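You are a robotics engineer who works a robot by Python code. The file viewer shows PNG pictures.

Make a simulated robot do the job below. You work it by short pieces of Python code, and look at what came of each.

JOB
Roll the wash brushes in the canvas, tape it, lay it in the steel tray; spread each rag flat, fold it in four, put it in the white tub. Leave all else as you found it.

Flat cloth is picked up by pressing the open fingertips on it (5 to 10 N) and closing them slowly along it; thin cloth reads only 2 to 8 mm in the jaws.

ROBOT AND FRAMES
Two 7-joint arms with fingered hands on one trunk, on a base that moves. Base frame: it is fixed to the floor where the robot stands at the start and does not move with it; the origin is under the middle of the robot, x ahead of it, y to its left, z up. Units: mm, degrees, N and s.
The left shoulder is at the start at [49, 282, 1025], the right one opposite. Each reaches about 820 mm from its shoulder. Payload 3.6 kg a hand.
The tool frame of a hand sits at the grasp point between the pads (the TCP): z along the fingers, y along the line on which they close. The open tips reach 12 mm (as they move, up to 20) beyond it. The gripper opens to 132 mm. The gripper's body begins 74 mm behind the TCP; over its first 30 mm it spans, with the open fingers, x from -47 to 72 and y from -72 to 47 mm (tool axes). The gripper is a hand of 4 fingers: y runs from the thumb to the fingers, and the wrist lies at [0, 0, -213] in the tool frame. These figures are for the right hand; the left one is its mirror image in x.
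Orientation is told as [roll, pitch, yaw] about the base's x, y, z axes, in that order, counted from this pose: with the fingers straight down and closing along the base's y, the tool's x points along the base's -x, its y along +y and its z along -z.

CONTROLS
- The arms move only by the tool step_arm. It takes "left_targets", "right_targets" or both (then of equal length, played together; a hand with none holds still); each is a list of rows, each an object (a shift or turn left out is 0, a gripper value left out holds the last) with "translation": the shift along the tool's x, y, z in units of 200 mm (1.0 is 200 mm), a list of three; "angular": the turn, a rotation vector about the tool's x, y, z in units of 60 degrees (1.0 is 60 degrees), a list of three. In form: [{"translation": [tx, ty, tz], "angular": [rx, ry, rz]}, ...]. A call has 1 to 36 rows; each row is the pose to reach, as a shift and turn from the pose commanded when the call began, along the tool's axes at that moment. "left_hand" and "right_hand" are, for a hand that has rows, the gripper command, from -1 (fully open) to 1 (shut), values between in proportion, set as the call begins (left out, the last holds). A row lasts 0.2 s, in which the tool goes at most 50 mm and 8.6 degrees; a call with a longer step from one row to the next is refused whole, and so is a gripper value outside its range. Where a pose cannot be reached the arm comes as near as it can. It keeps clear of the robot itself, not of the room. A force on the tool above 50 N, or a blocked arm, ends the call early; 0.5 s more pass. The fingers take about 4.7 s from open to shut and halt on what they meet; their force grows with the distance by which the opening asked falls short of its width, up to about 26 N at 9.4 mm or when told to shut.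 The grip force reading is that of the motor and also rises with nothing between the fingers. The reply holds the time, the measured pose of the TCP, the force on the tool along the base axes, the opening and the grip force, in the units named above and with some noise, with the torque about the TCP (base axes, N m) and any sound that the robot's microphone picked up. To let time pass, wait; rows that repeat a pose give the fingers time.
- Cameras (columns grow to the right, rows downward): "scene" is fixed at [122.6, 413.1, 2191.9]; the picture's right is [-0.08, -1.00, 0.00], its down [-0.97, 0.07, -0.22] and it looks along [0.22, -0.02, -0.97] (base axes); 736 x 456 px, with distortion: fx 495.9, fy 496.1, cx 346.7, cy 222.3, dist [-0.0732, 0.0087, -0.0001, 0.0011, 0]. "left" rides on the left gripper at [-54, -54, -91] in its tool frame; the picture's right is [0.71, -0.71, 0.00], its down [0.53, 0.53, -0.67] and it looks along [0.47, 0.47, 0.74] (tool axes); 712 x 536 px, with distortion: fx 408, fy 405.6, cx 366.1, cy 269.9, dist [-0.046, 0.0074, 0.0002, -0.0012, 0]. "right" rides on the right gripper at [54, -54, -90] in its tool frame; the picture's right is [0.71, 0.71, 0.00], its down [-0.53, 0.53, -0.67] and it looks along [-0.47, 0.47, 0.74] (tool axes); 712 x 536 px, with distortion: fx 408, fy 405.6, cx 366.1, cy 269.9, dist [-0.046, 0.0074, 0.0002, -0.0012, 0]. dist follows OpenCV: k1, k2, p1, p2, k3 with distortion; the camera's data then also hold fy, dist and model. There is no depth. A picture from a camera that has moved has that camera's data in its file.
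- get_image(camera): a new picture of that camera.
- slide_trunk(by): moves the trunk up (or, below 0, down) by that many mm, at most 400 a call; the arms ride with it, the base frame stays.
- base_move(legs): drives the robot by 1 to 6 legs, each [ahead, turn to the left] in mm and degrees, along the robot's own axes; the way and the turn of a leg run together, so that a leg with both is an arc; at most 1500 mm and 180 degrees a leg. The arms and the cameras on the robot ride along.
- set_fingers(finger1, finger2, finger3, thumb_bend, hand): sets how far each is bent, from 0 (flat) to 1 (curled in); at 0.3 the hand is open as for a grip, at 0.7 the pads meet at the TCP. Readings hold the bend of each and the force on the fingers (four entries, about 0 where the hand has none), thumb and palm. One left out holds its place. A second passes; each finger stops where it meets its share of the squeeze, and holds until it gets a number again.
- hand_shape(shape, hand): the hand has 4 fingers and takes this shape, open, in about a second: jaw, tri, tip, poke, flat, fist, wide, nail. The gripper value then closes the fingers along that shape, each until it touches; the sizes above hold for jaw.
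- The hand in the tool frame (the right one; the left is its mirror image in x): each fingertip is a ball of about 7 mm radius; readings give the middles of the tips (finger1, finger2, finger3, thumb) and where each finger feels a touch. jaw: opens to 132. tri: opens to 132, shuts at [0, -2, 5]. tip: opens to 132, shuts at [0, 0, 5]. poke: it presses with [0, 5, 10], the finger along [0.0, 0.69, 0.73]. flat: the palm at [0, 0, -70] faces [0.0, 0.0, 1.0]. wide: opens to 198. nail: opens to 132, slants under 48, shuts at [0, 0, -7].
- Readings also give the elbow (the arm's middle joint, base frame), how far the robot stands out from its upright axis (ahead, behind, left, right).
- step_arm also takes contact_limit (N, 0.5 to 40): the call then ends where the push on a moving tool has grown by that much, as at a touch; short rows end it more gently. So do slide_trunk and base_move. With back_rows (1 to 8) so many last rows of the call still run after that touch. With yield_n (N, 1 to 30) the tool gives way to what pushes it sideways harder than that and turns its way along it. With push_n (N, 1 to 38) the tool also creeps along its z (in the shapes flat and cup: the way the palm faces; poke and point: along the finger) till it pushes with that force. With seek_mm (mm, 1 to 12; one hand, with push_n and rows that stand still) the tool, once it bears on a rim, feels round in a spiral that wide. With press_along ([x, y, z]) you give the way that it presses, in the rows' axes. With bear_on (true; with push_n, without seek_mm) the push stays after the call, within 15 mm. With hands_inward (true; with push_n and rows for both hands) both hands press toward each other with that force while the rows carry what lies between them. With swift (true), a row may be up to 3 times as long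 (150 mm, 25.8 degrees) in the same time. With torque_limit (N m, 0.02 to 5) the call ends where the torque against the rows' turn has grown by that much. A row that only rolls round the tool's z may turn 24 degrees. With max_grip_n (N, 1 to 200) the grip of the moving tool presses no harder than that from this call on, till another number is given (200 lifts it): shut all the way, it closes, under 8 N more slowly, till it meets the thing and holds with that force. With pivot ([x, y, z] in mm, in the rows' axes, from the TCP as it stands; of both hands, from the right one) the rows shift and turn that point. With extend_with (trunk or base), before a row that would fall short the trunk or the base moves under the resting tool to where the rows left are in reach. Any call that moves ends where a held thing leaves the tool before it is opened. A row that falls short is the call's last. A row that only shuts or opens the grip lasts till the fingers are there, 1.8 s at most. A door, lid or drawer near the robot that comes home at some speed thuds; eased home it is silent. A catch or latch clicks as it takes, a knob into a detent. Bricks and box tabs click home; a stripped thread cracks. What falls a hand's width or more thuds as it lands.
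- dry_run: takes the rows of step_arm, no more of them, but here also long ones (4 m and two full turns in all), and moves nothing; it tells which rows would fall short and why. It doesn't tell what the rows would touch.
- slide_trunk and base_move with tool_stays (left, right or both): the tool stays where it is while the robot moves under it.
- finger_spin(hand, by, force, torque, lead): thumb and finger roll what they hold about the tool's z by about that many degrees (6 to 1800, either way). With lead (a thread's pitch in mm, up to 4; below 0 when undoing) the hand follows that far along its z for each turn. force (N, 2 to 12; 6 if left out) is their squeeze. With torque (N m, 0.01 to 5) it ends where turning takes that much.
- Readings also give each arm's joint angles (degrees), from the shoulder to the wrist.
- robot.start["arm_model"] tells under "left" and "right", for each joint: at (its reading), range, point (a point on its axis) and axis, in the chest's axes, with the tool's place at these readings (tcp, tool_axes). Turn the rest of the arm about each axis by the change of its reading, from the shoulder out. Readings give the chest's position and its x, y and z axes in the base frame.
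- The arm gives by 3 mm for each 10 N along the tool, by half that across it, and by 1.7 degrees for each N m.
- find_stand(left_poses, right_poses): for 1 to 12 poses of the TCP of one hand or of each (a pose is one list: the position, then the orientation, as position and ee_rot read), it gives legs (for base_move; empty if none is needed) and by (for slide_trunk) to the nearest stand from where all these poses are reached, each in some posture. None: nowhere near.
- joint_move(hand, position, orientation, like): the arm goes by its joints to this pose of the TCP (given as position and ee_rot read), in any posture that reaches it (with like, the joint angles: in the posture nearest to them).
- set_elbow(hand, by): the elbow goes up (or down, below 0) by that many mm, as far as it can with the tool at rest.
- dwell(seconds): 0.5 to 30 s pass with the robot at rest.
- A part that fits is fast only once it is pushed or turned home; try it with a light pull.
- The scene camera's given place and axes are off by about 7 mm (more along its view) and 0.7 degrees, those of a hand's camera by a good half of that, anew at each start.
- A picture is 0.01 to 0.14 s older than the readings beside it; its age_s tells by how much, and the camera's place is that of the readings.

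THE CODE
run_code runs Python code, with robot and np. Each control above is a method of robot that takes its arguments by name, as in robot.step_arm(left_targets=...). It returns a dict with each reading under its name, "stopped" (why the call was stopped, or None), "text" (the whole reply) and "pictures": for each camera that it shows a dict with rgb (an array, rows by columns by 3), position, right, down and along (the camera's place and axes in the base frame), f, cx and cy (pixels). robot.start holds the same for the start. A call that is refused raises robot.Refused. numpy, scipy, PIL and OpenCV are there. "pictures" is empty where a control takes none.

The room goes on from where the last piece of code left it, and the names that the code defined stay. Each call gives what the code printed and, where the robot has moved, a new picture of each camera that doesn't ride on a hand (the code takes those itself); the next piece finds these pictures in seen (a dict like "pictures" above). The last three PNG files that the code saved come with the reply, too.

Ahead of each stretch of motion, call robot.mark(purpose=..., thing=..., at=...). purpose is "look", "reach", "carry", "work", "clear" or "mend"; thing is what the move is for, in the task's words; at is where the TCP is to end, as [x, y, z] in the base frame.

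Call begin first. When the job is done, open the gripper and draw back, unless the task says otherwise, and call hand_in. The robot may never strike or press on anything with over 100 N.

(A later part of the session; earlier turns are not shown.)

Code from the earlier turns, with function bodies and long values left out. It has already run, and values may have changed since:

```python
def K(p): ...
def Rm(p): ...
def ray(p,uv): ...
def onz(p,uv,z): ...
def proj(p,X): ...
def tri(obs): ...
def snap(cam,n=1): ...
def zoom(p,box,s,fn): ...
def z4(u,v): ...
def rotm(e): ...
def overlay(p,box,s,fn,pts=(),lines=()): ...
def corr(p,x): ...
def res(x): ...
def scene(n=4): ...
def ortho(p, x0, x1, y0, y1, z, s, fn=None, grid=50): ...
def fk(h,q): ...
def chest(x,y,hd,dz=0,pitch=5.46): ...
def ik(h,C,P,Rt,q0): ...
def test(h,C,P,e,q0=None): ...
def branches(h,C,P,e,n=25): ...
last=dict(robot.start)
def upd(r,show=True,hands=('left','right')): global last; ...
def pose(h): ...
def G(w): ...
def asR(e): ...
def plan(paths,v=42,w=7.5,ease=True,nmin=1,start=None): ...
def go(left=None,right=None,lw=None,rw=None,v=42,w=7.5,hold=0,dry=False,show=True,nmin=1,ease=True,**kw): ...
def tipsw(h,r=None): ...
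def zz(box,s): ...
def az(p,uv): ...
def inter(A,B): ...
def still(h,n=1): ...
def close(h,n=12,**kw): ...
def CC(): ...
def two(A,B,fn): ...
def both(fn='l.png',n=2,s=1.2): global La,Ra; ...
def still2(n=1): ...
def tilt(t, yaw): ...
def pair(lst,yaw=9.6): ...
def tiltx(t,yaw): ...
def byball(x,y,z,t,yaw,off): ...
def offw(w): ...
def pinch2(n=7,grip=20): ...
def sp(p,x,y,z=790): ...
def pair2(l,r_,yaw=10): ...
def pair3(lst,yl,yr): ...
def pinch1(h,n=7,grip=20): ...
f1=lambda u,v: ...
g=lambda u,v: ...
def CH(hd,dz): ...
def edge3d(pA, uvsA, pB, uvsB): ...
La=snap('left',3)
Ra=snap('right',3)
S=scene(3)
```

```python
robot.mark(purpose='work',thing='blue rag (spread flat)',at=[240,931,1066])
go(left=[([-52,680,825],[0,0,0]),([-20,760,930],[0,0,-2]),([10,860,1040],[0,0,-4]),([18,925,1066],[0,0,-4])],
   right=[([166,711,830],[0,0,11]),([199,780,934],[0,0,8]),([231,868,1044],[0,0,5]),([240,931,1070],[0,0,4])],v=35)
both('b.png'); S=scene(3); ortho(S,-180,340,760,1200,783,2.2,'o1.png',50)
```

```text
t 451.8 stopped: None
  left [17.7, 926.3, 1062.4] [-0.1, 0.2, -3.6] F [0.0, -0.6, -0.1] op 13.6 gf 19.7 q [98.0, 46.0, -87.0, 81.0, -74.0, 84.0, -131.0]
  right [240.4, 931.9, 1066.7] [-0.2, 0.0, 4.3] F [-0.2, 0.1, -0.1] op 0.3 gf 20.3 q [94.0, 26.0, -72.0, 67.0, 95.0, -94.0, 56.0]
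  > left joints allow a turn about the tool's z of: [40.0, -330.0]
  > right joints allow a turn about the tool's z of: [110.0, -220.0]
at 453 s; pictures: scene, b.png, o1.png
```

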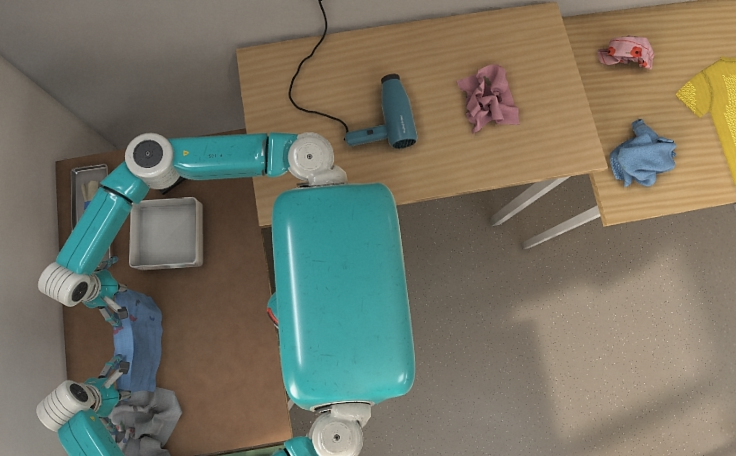

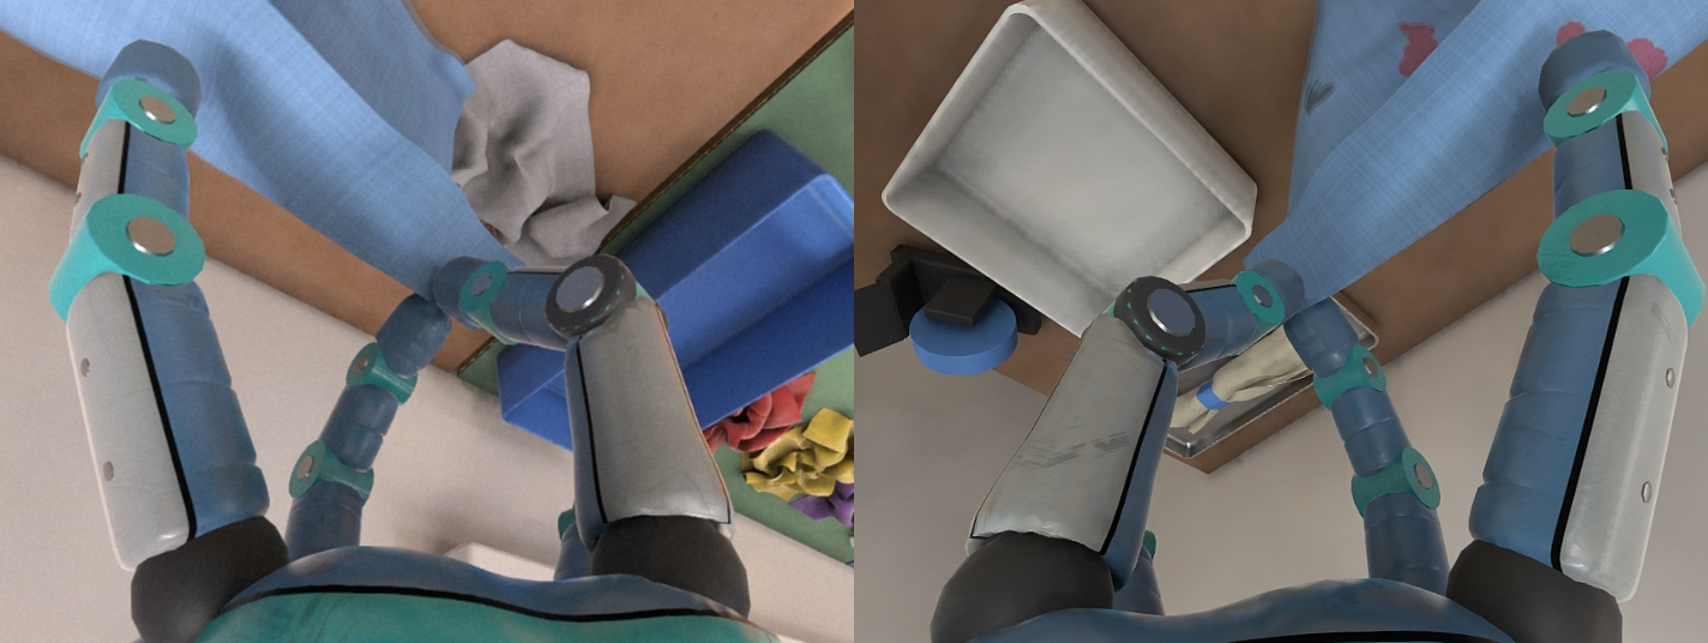

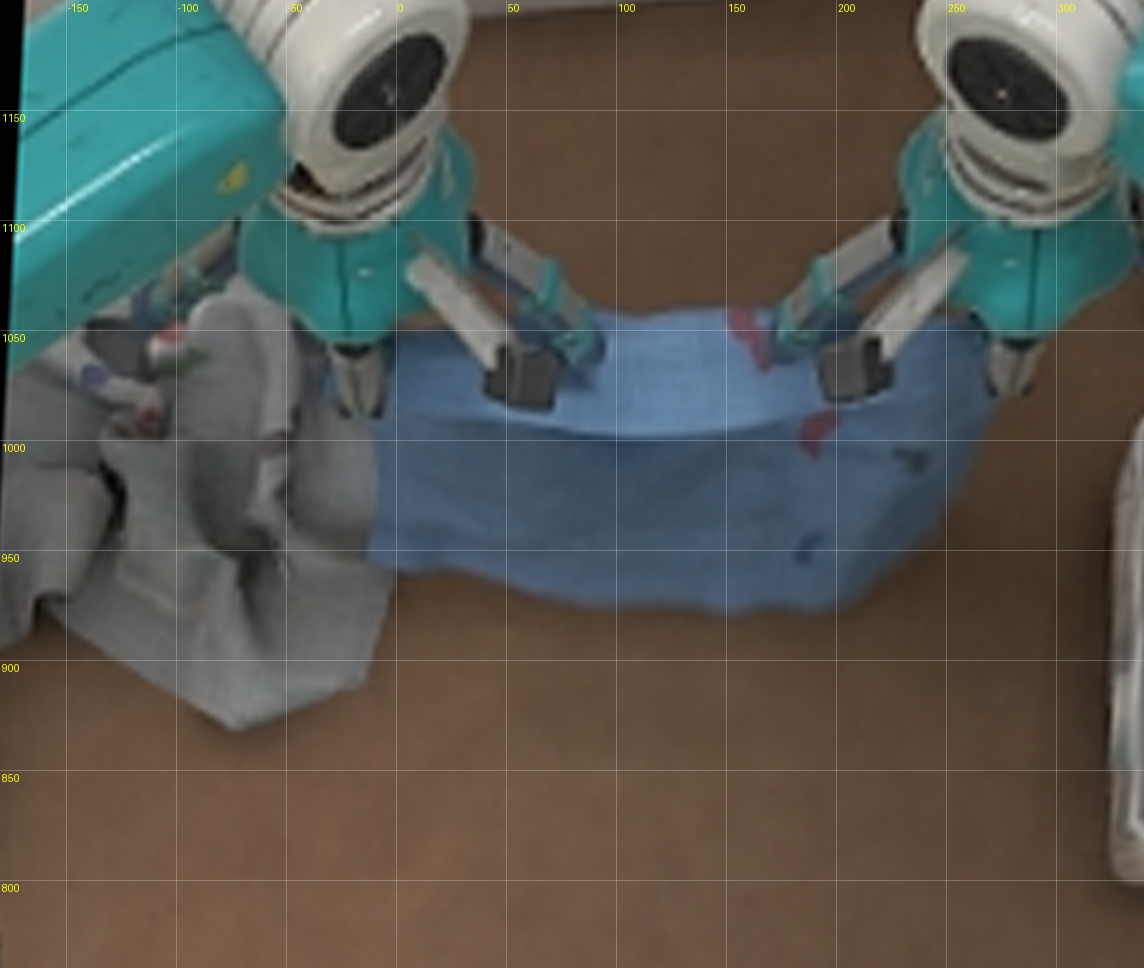

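```python
robot.mark(purpose='work',thing='blue rag (spread flat)',at=[238,680,803])
go(left=[([17,900,1015],[0,0,-4]),([15,812,912],[0,0,-4]),([14,722,826],[0,0,-4]),([14,672,799],[0,0,-4])],
   right=[([240,906,1019],[0,0,4]),([239,818,916],[0,0,4]),([238,728,830],[0,0,4]),([238,680,803],[0,0,4])],v=30)
S=scene(3); ortho(S,-100,360,580,940,783,3,'o1.png',50); both('b.png')
```

```text
t 456.2 stopped: None
  left [12.3, 671.3, 799.3] [-0.2, -0.2, -4.3] F [0.1, 0.2, 0.1] op 13.6 gf 20.1 q [70.0, 46.0, -106.0, 126.0, -124.0, 64.0, -81.0]
  right [236.8, 680.5, 802.5] [0.2, -0.1, 3.6] F [-0.3, 0.1, 0.1] op 0.3 gf 20.3 q [67.0, 23.0, -94.0, 112.0, 61.0, -76.0, 104.0]
  > left joints allow a turn about the tool's z of: [140.0, -300.0]
  > right joints allow a turn about the tool's z of: [110.0, -290.0]
at 456 s; pictures: scene, o1.png, b.png
```

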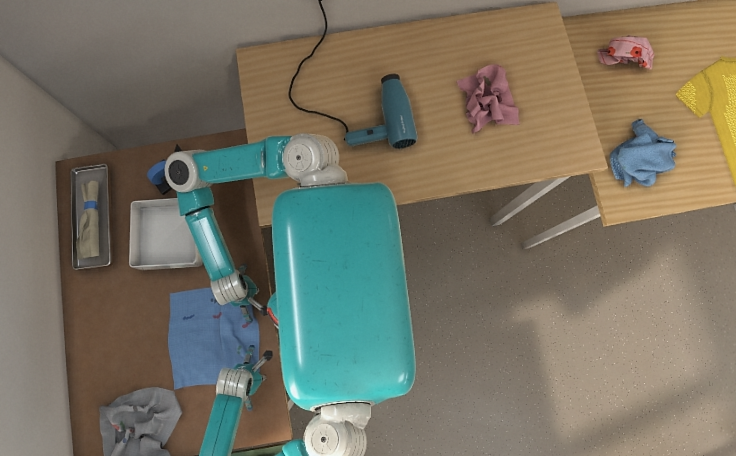

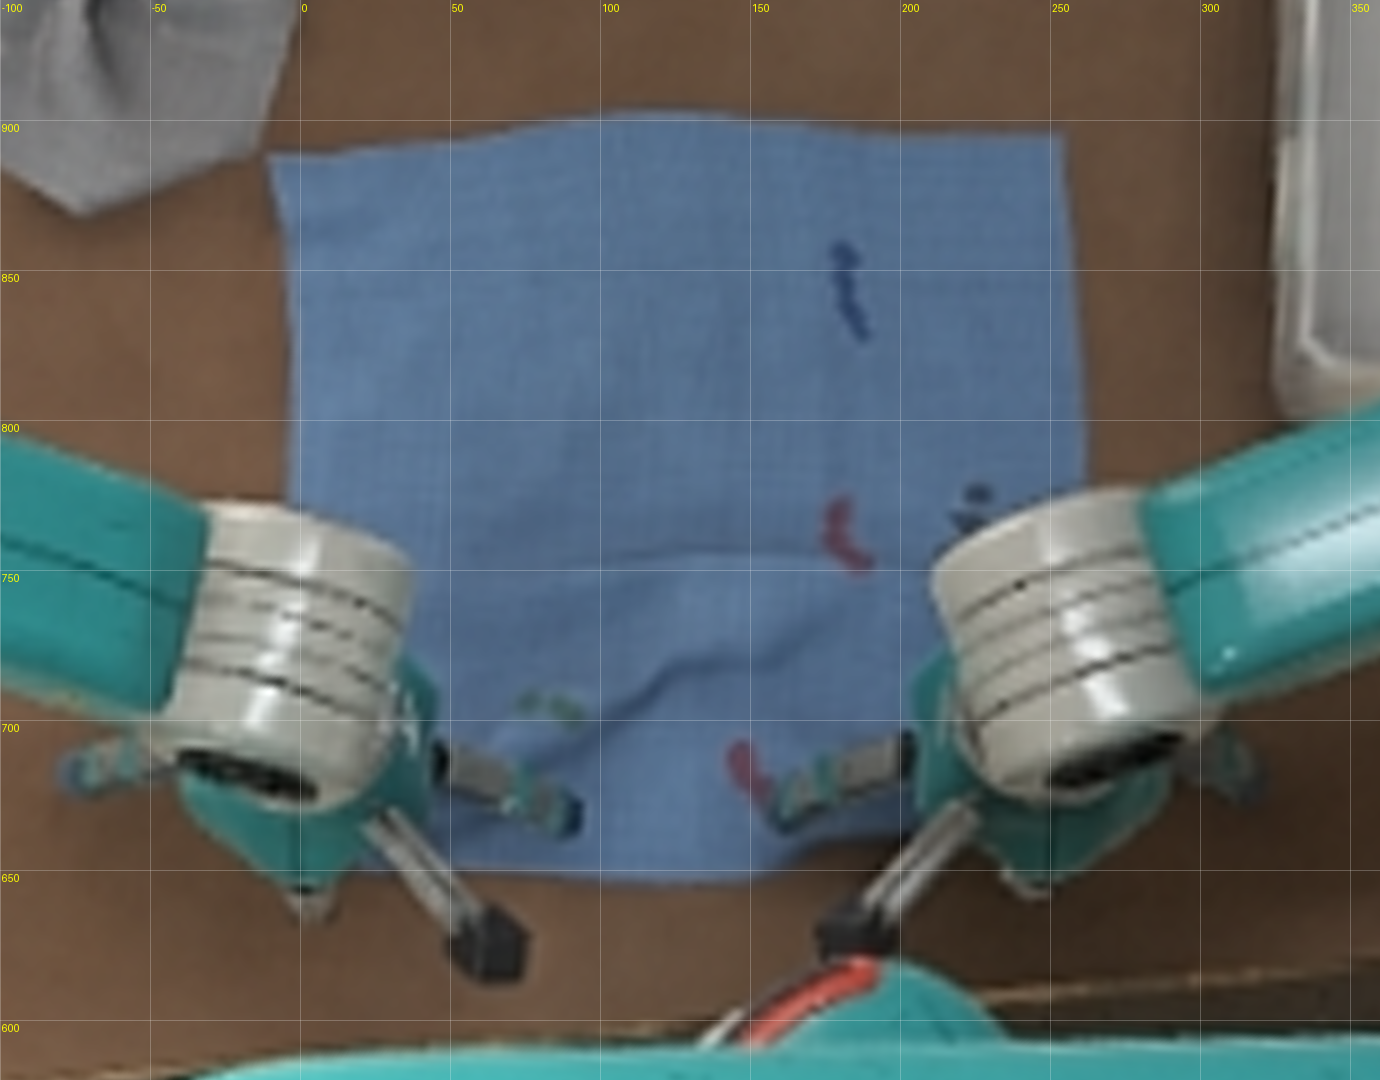

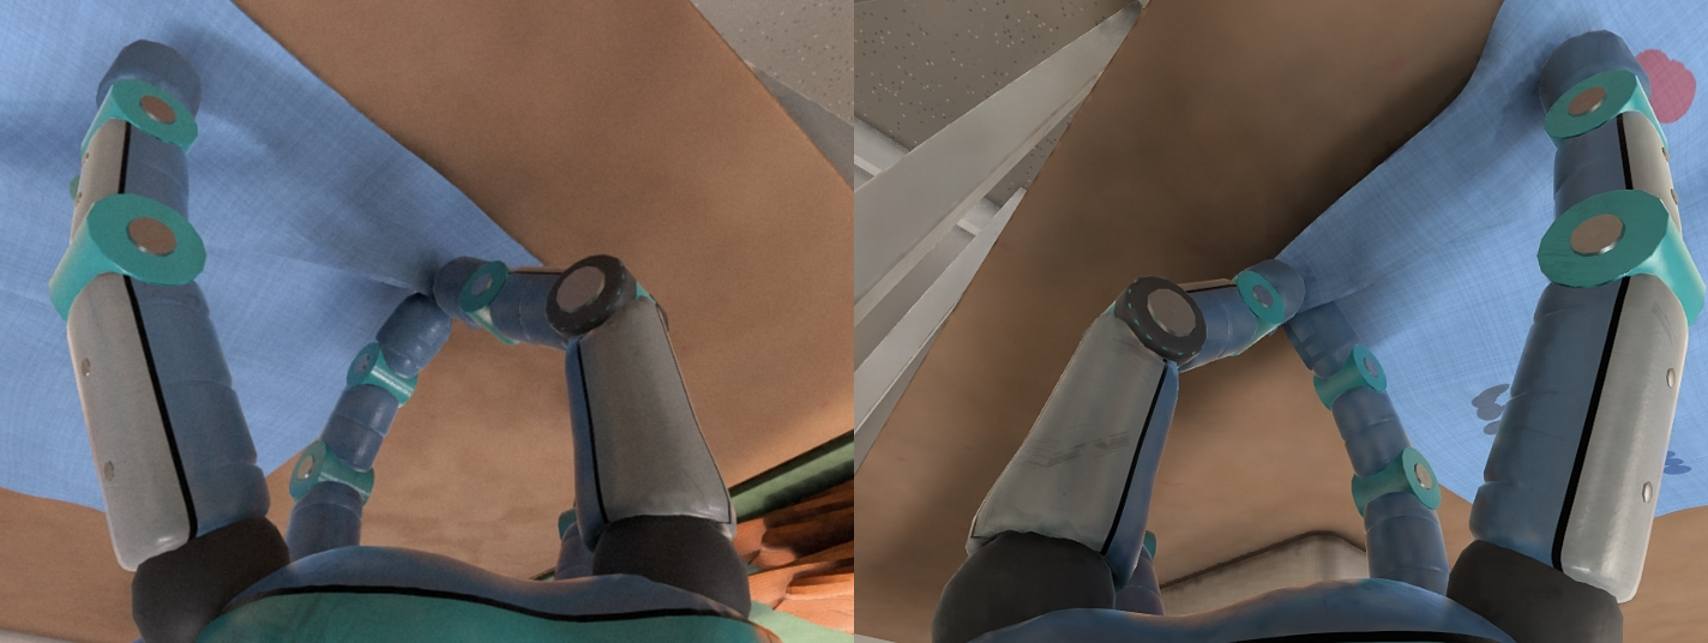

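```python
PL,_=pose('left');PR,_=pose('right')
go(left=[(PL+[0,-4,2],None)],right=[(PR+[0,-4,2],None)],lw=30,rw=30,nmin=5,ease=False)
both('b.png'); two(ortho(La,-40,100,610,750,782,5,None,20),ortho(Ra,150,290,610,750,786,5,None,20),'o2.png')
```

```text
t 458.1 stopped: None
  left [13.0, 667.8, 801.0] [-0.2, -0.2, -4.2] F [-0.2, -0.3, -0.3] op 29.0 gf 0.0 q [70.0, 46.0, -106.0, 127.0, -124.0, 65.0, -80.0]
  right [237.3, 676.5, 804.8] [0.2, 0.0, 3.6] F [-0.2, 0.1, 0.1] op 31.5 gf 0.1 q [67.0, 24.0, -94.0, 113.0, 61.0, -77.0, 105.0]
  > left joints allow a turn about the tool's z of: [140.0, -300.0]
  > right joints allow a turn about the tool's z of: [100.0, -280.0]
at 458 s; pictures: scene, b.png, o2.png
```

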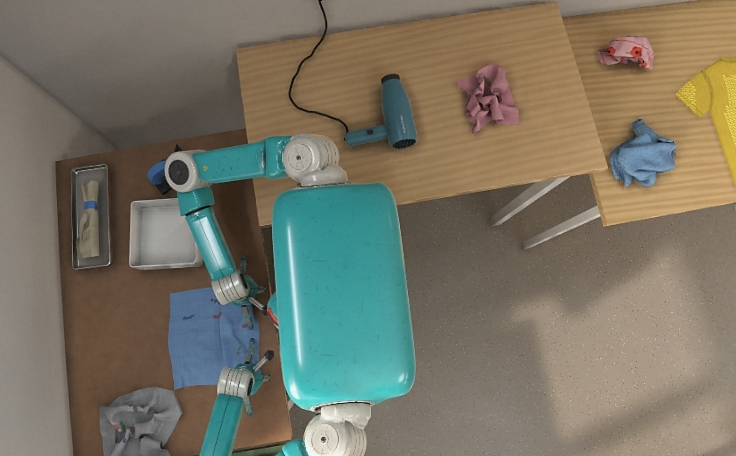

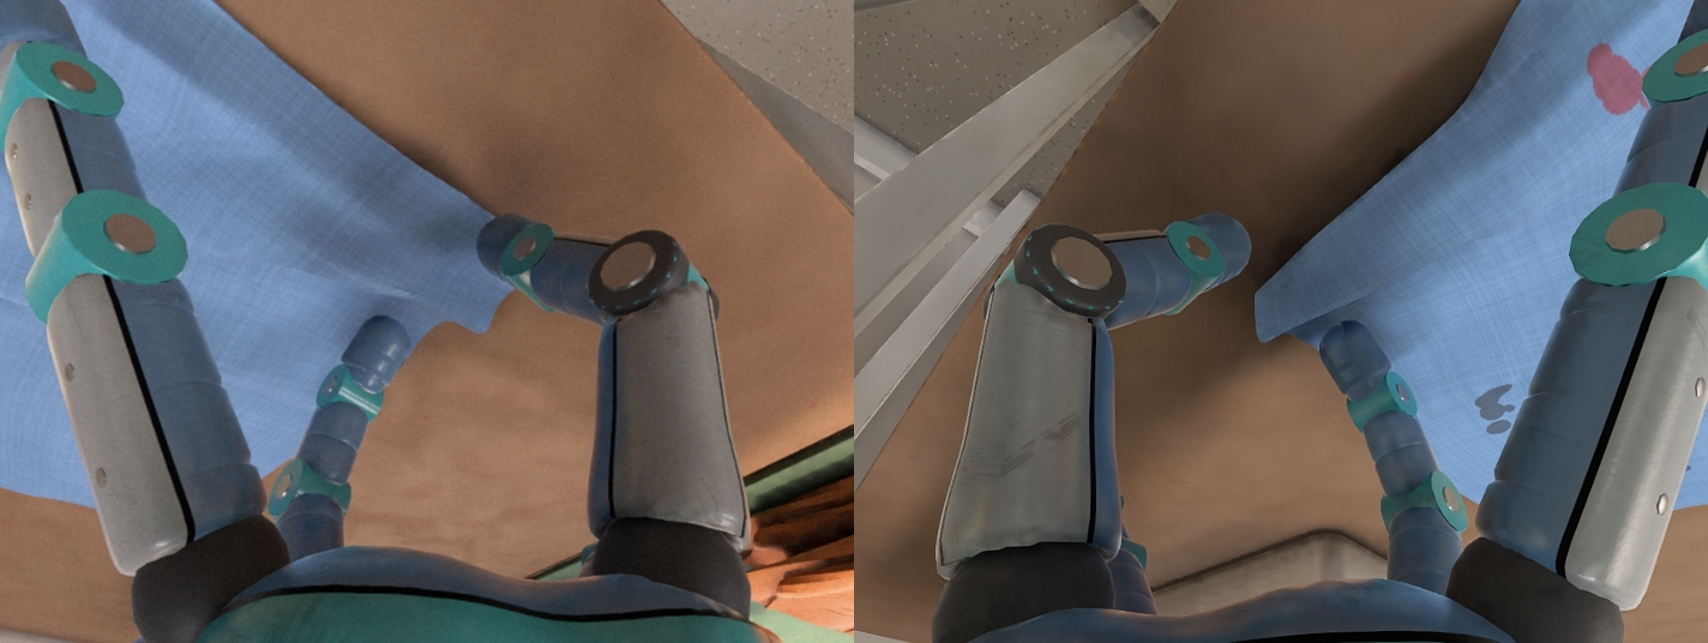

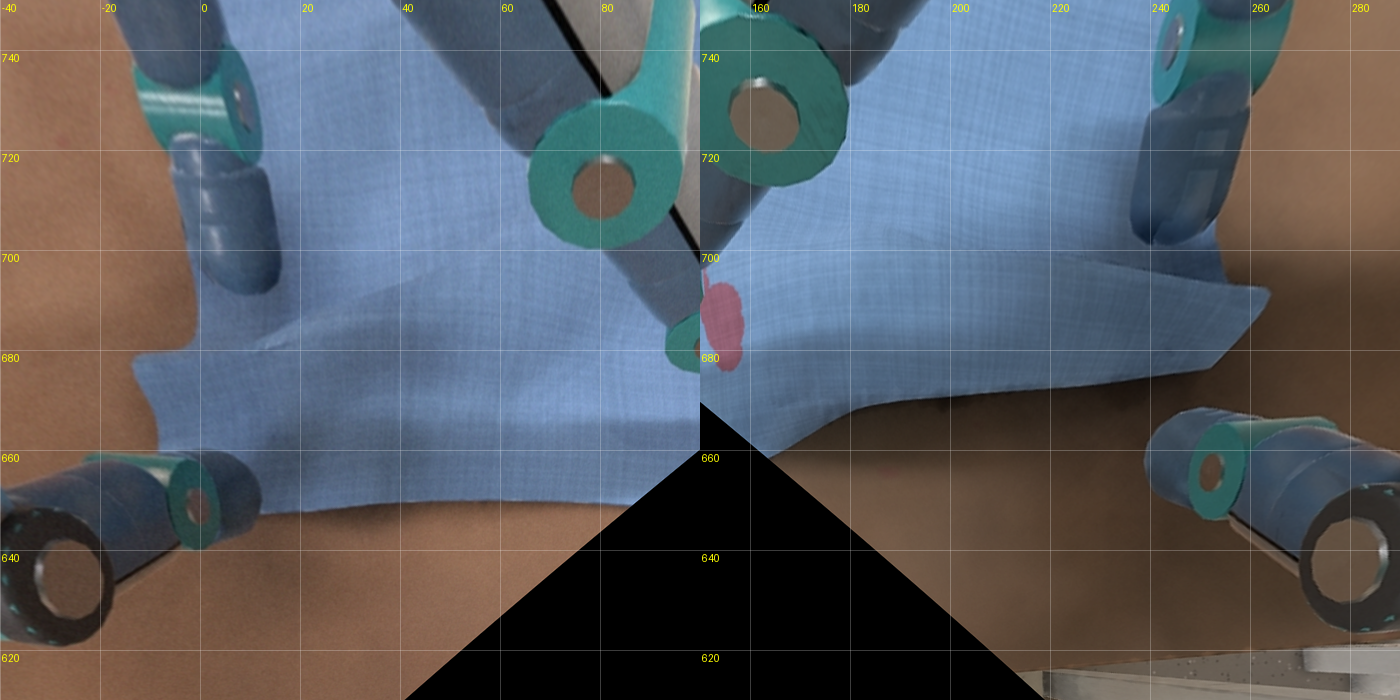

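```python
robot.mark(purpose='reach',thing='blue rag (middles of side edges)',at=[244,768,850])
go(left=[([10,672,835],None),([-8,745,865],[0,0,0])],right=[([240,680,839],None),([262,750,875],[0,0,-6])],lw=27,rw=27)
S=scene(3); ortho(S,-100,360,580,940,783,3,'o1.png',50); both('b.png')
two(ortho(La,-40,140,700,920,782,4,None,20),ortho(Ra,120,300,700,920,786,4,None,20),'o2.png')
```

```text
t 459.9 stopped: None
  left [-8.1, 744.2, 864.6] [0.3, 0.1, -0.1] F [0.1, -0.5, -0.2] op 26.6 gf 0.1 q [79.0, 54.0, -100.0, 122.0, -107.0, 64.0, -93.0]
  right [261.4, 750.0, 874.8] [-0.1, 0.1, -5.8] F [-0.3, 0.0, 0.1] op 26.2 gf 0.0 q [73.0, 33.0, -85.0, 112.0, 73.0, -79.0, 101.0]
  > left joints allow a turn about the tool's z of: [80.0, -290.0]
  > right joints allow a turn about the tool's z of: [90.0, -270.0]
at 460 s; pictures: scene, o1.png, b.png, o2.png
```

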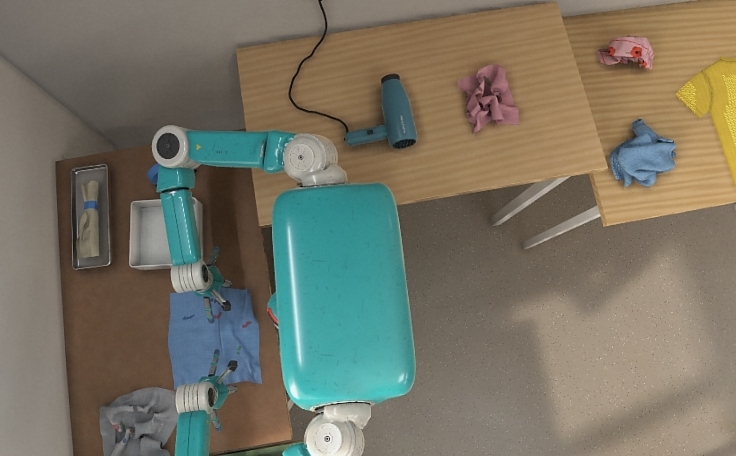

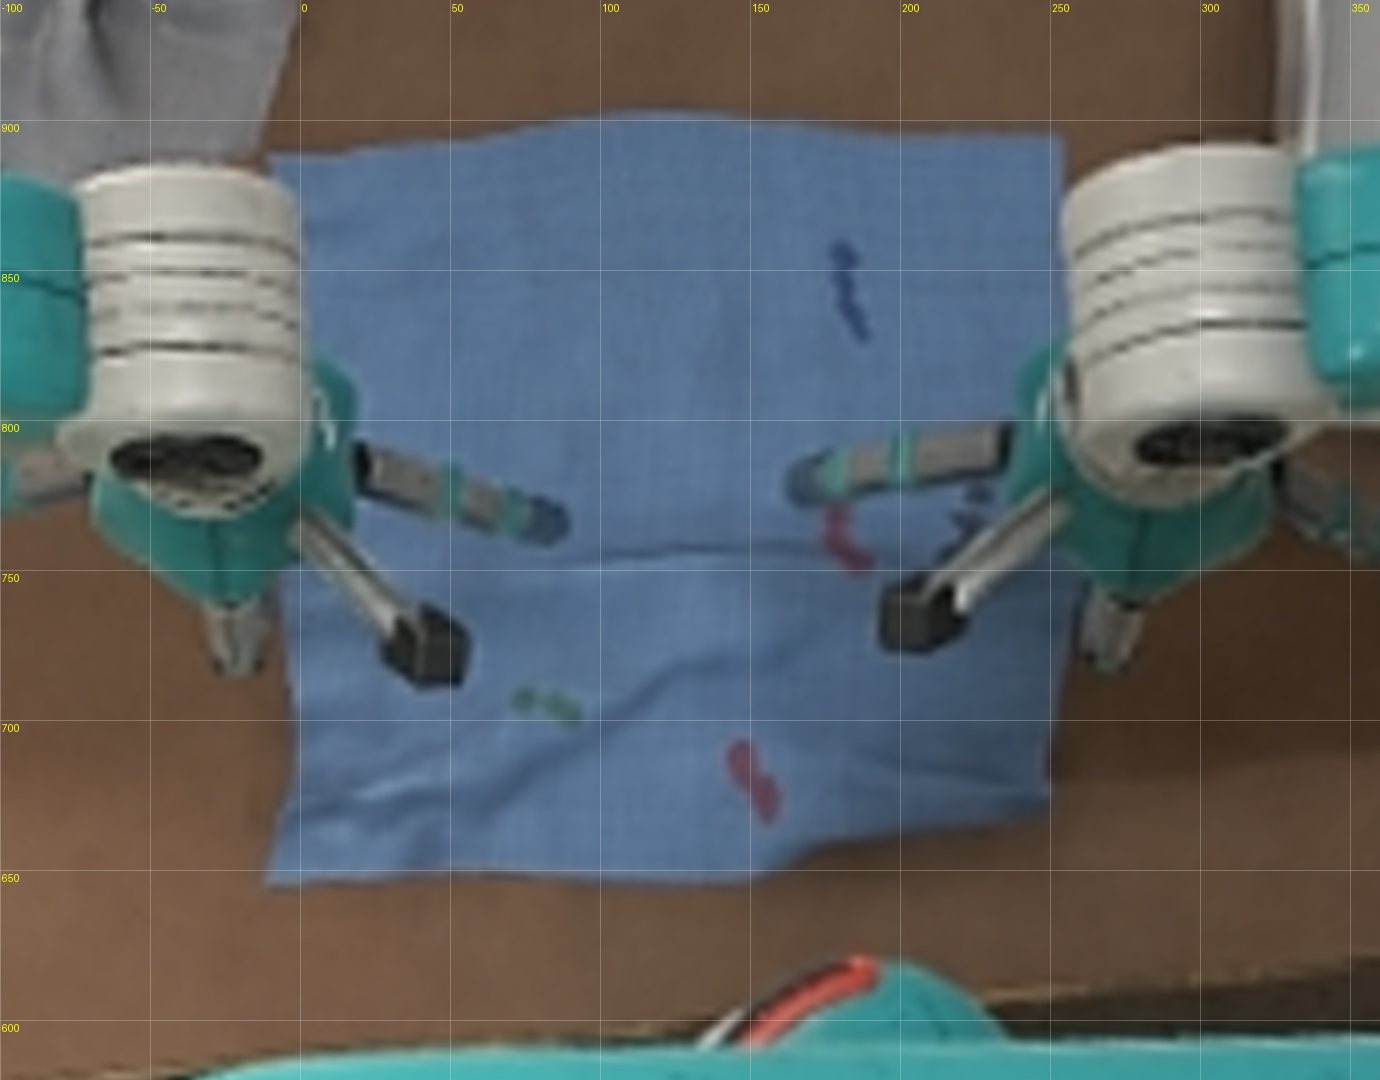

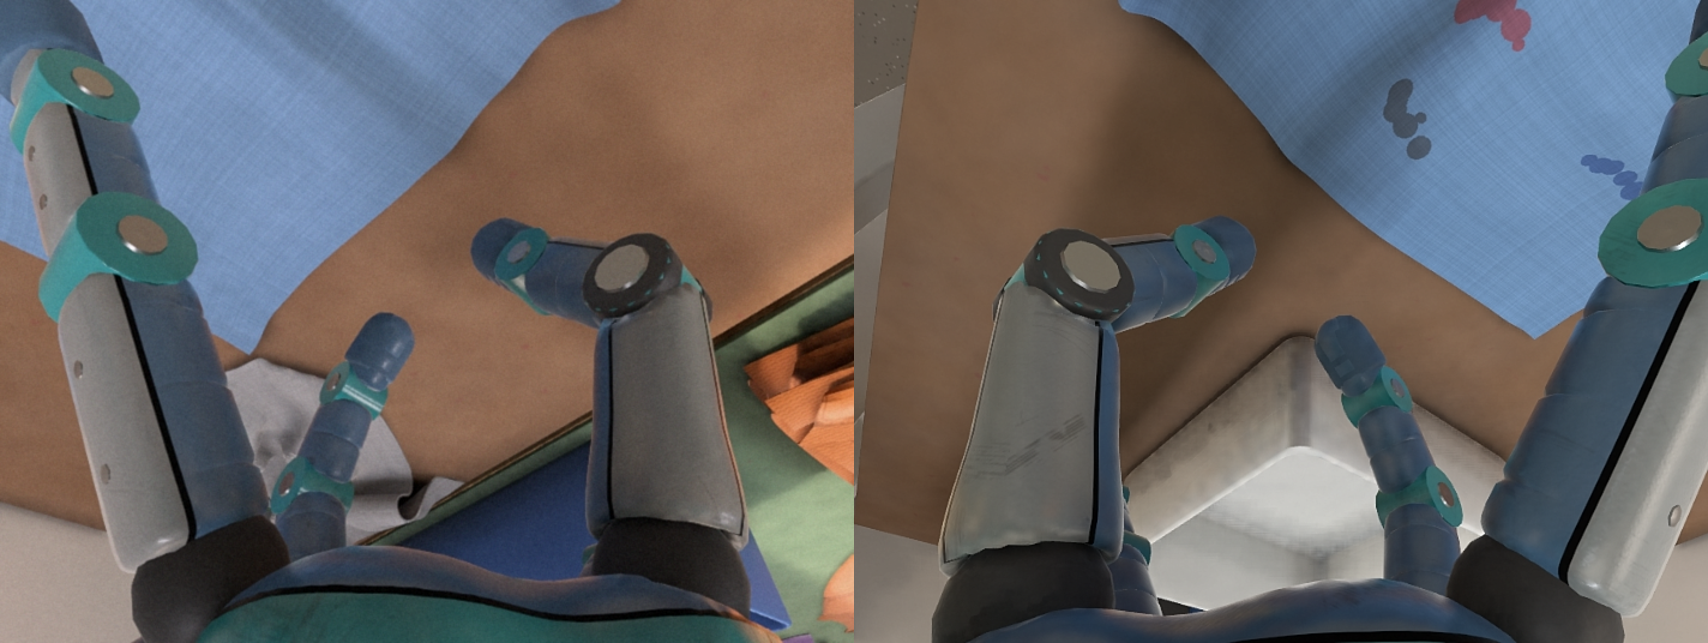

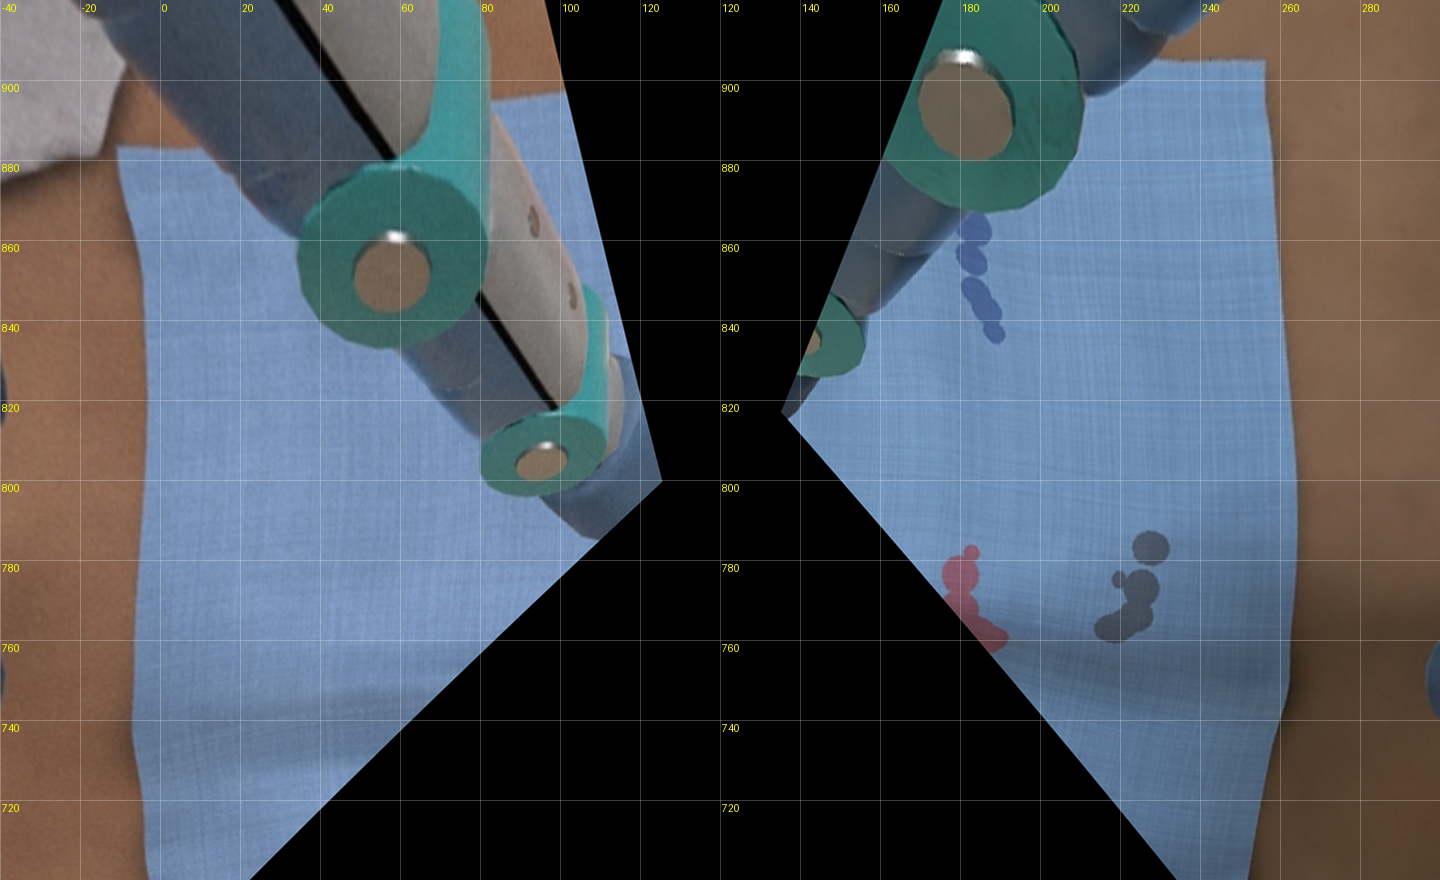

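```python
robot.dwell(seconds=1.0)
robot.mark(purpose='reach',thing='blue rag (first fold)',at=[245,782,799])
go(left=[([10,761,820],[0,0,3]),([10,761,795],[0,0,3])],right=[([245,782,824],[0,0,-9]),([245,782,799],[0,0,-9])],v=28)
print(tipsw('right'))
pinch2()
print(last['left_fingertips'],last['right_fingertips'])
both('b.png')
```

```text
t 462.8 stopped: None
  left [10.3, 760.9, 795.4] [-0.3, 0.3, 3.1] F [0.2, -0.6, 0.3] op 26.6 gf 0.1 q [73.0, 44.0, -102.0, 110.0, -111.0, 60.0, -91.0]
  right [245.0, 782.2, 799.0] [0.1, -0.4, -9.1] F [-0.1, 0.1, 0.1] op 26.2 gf 0.0 q [68.0, 25.0, -88.0, 95.0, 68.0, -74.0, 97.0]
  > left joints allow a turn about the tool's z of: [100.0, -310.0]
  > right joints allow a turn about the tool's z of: [120.0, -270.0]
[array([149.6, 798.1, 808.3]), array([247.1, 801.7, 794.3]), array([335.2, 767.4, 805.3]), array([242.1, 762.7, 794.7])]
t 466.3 stopped: None
  left [10.9, 762.0, 793.3] [0.0, 0.0, 3.1] F [0.6, 0.0, 7.2] op 0.0 gf 19.8 q [73.0, 44.0, -102.0, 109.0, -111.0, 59.0, -91.0]
  right [244.9, 781.3, 798.0] [0.2, -0.2, -9.1] F [-0.9, -1.0, 7.0] op 0.0 gf 20.3 q [68.0, 25.0, -88.0, 95.0, 68.0, -73.0, 96.0]
  > left joints allow a turn about the tool's z of: [100.0, -310.0]
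  > right joints allow a turn about the tool's z of: [120.0, -270.0]
[[-78.3, 0.2, 3.0], [-0.6, 6.4, 4.9], [78.7, -0.1, 2.1], [-0.6, -0.2, 3.9]] [[79.9, -0.7, 2.3], [-0.4, 6.7, 5.8], [-76.9, -0.5, 2.5], [0.5, -4.2, 6.0]]
at 466 s; pictures: scene, b.png
```

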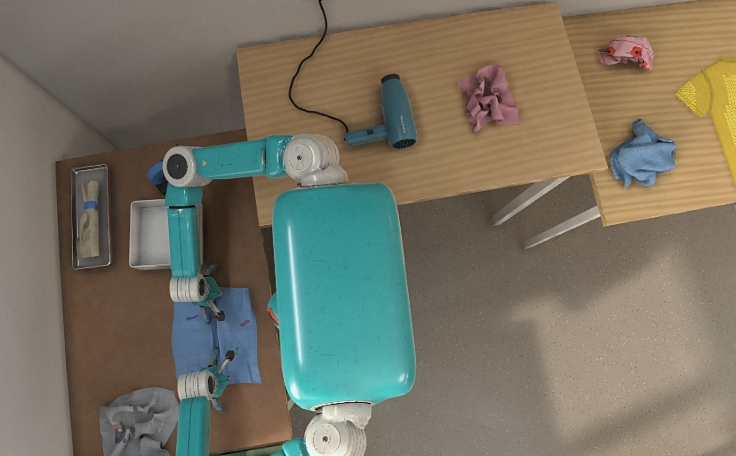

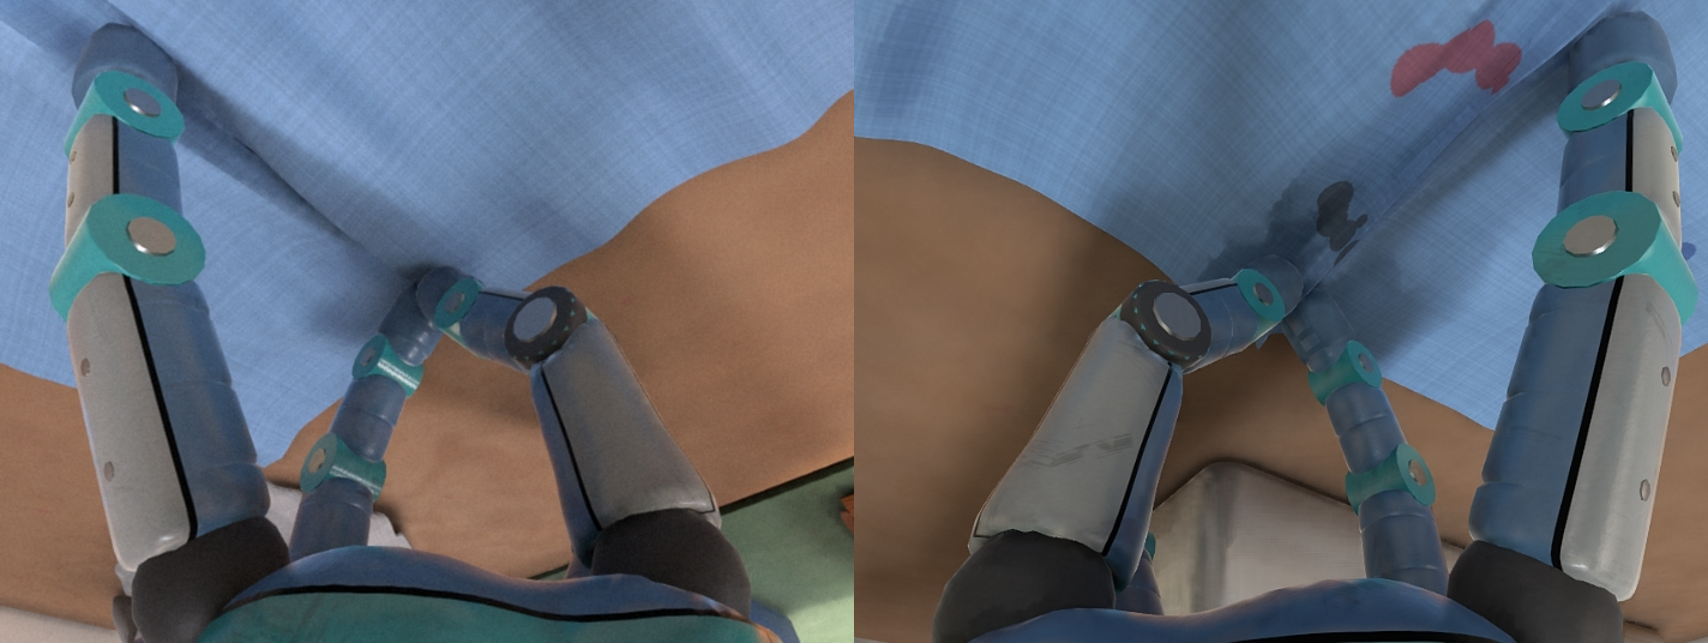

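```python
robot.mark(purpose='work',thing='blue rag (first fold)',at=[243,790,950])
go(left=[([12,763,830],[0,0,2])],right=[([243,780,834],[0,0,-8])],v=15)
both('b.png')
```

```text
t 467.6 stopped: None
  left [11.2, 762.1, 826.6] [-0.2, 0.1, 2.3] F [0.0, -0.3, -0.2] op 0.0 gf 8.5 q [76.0, 47.0, -101.0, 113.0, -108.0, 62.0, -92.0]
  right [244.2, 780.3, 830.9] [0.0, 0.0, -8.4] F [-0.2, 0.2, 0.0] op 0.0 gf 20.1 q [70.0, 27.0, -86.0, 99.0, 71.0, -76.0, 97.0]
  > left joints allow a turn about the tool's z of: [80.0, -300.0]
  > right joints allow a turn about the tool's z of: [110.0, -270.0]
at 468 s; pictures: scene, b.png
```

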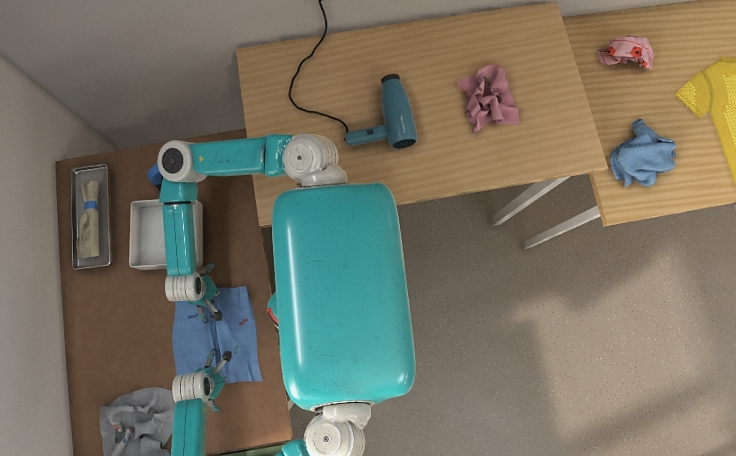

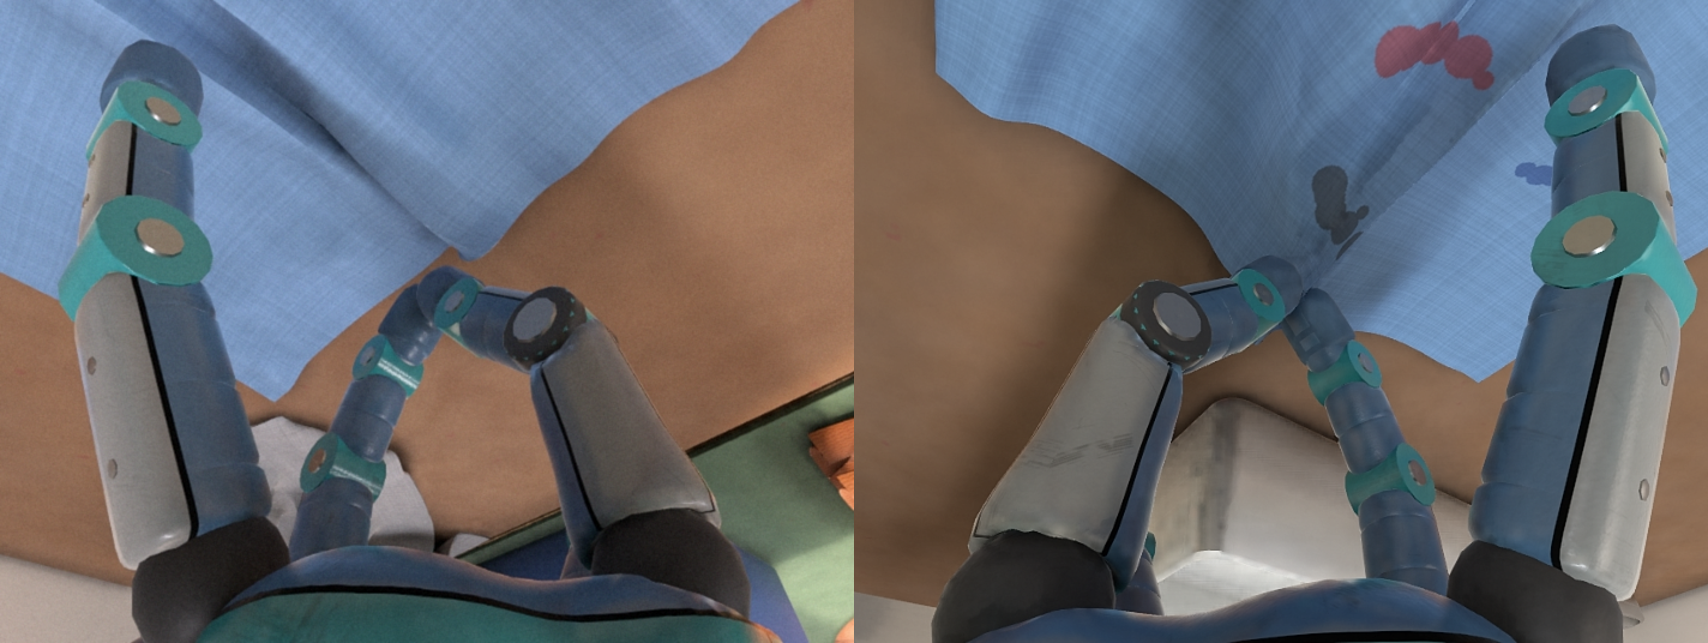

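```python
ortho(La,-40,120,680,840,785,5,'o2.png',20); S=scene(3); ortho(S,-100,360,580,940,783,3,'o1.png',50)
```

```text
at 468 s; pictures: o2.png, o1.png
```

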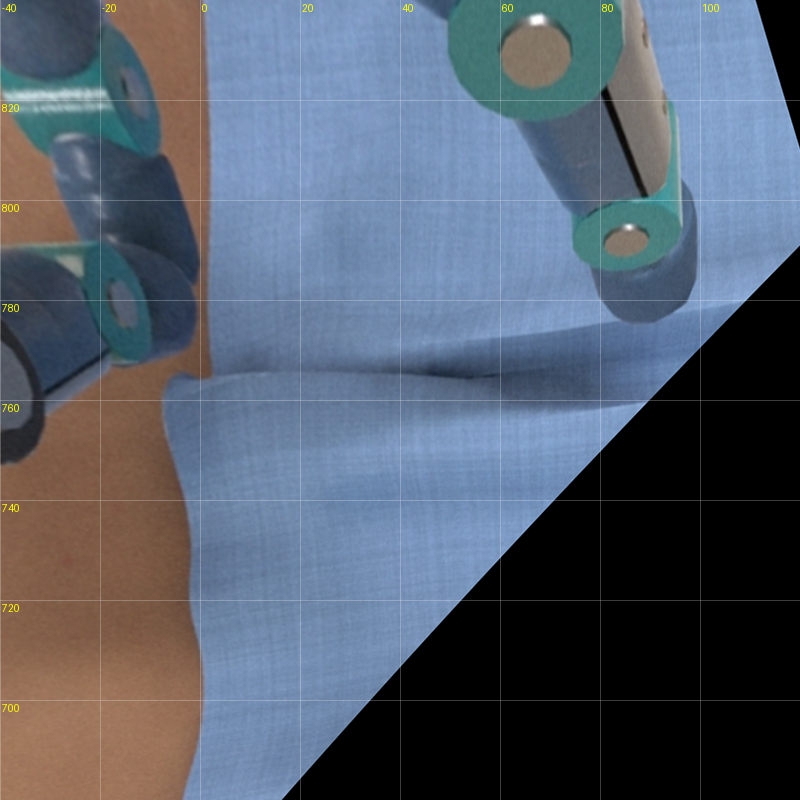

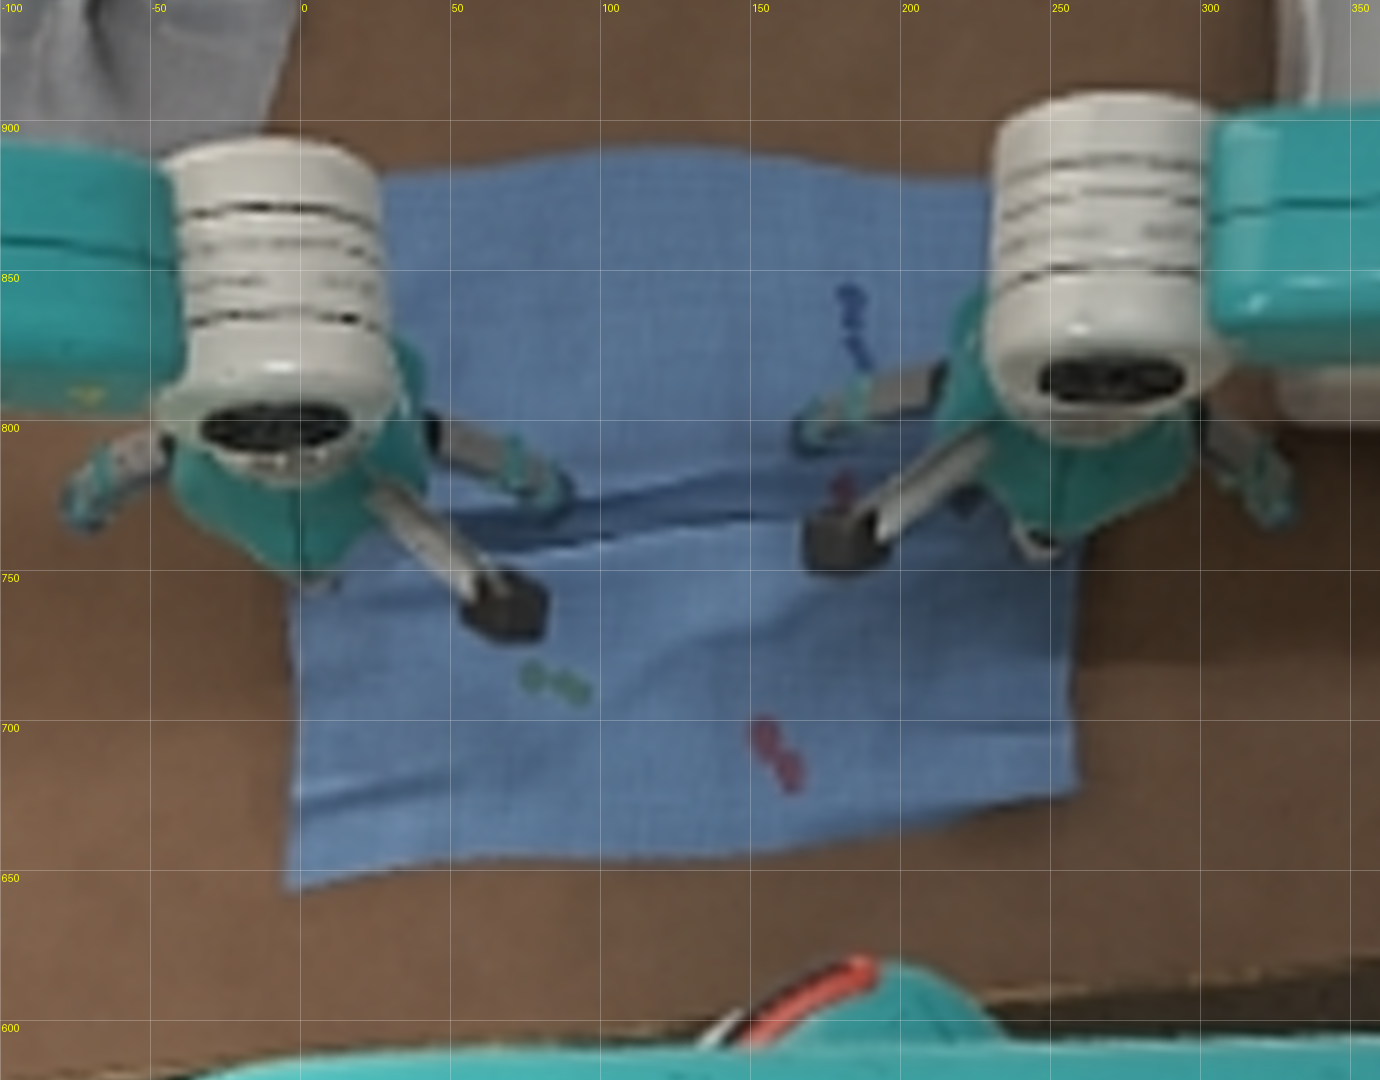

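```python
robot.mark(purpose='mend',thing='blue rag (regrip left side)',at=[19,760,794])
go(left=[([19,760,818],[0,0,3]),([19,760,795],[0,0,3])],lw=33,nmin=6,v=20)
pinch1('left')
print(last['left_fingertips'])
both('b.png')
```

```text
t 469.3 stopped: None
  left [18.6, 760.2, 794.8] [0.2, 0.1, 2.8] F [-0.1, -0.7, 0.0] op 33.2 gf 0.1 q [73.0, 43.0, -102.0, 110.0, -112.0, 60.0, -90.0]
  > left joints allow a turn about the tool's z of: [90.0, -310.0]
t 473.1 stopped: None
  left [19.8, 760.6, 791.7] [0.3, 0.1, 2.8] F [-1.0, -0.5, 8.2] op 5.2 gf 19.8 q [73.0, 43.0, -102.0, 109.0, -112.0, 60.0, -90.0]
  > left joints allow a turn about the tool's z of: [90.0, -310.0]
[[-81.6, -0.5, 2.6], [0.2, 7.3, 4.4], [78.4, 0.2, 3.2], [-0.3, -6.8, 3.5]]
at 473 s; pictures: scene, b.png
```

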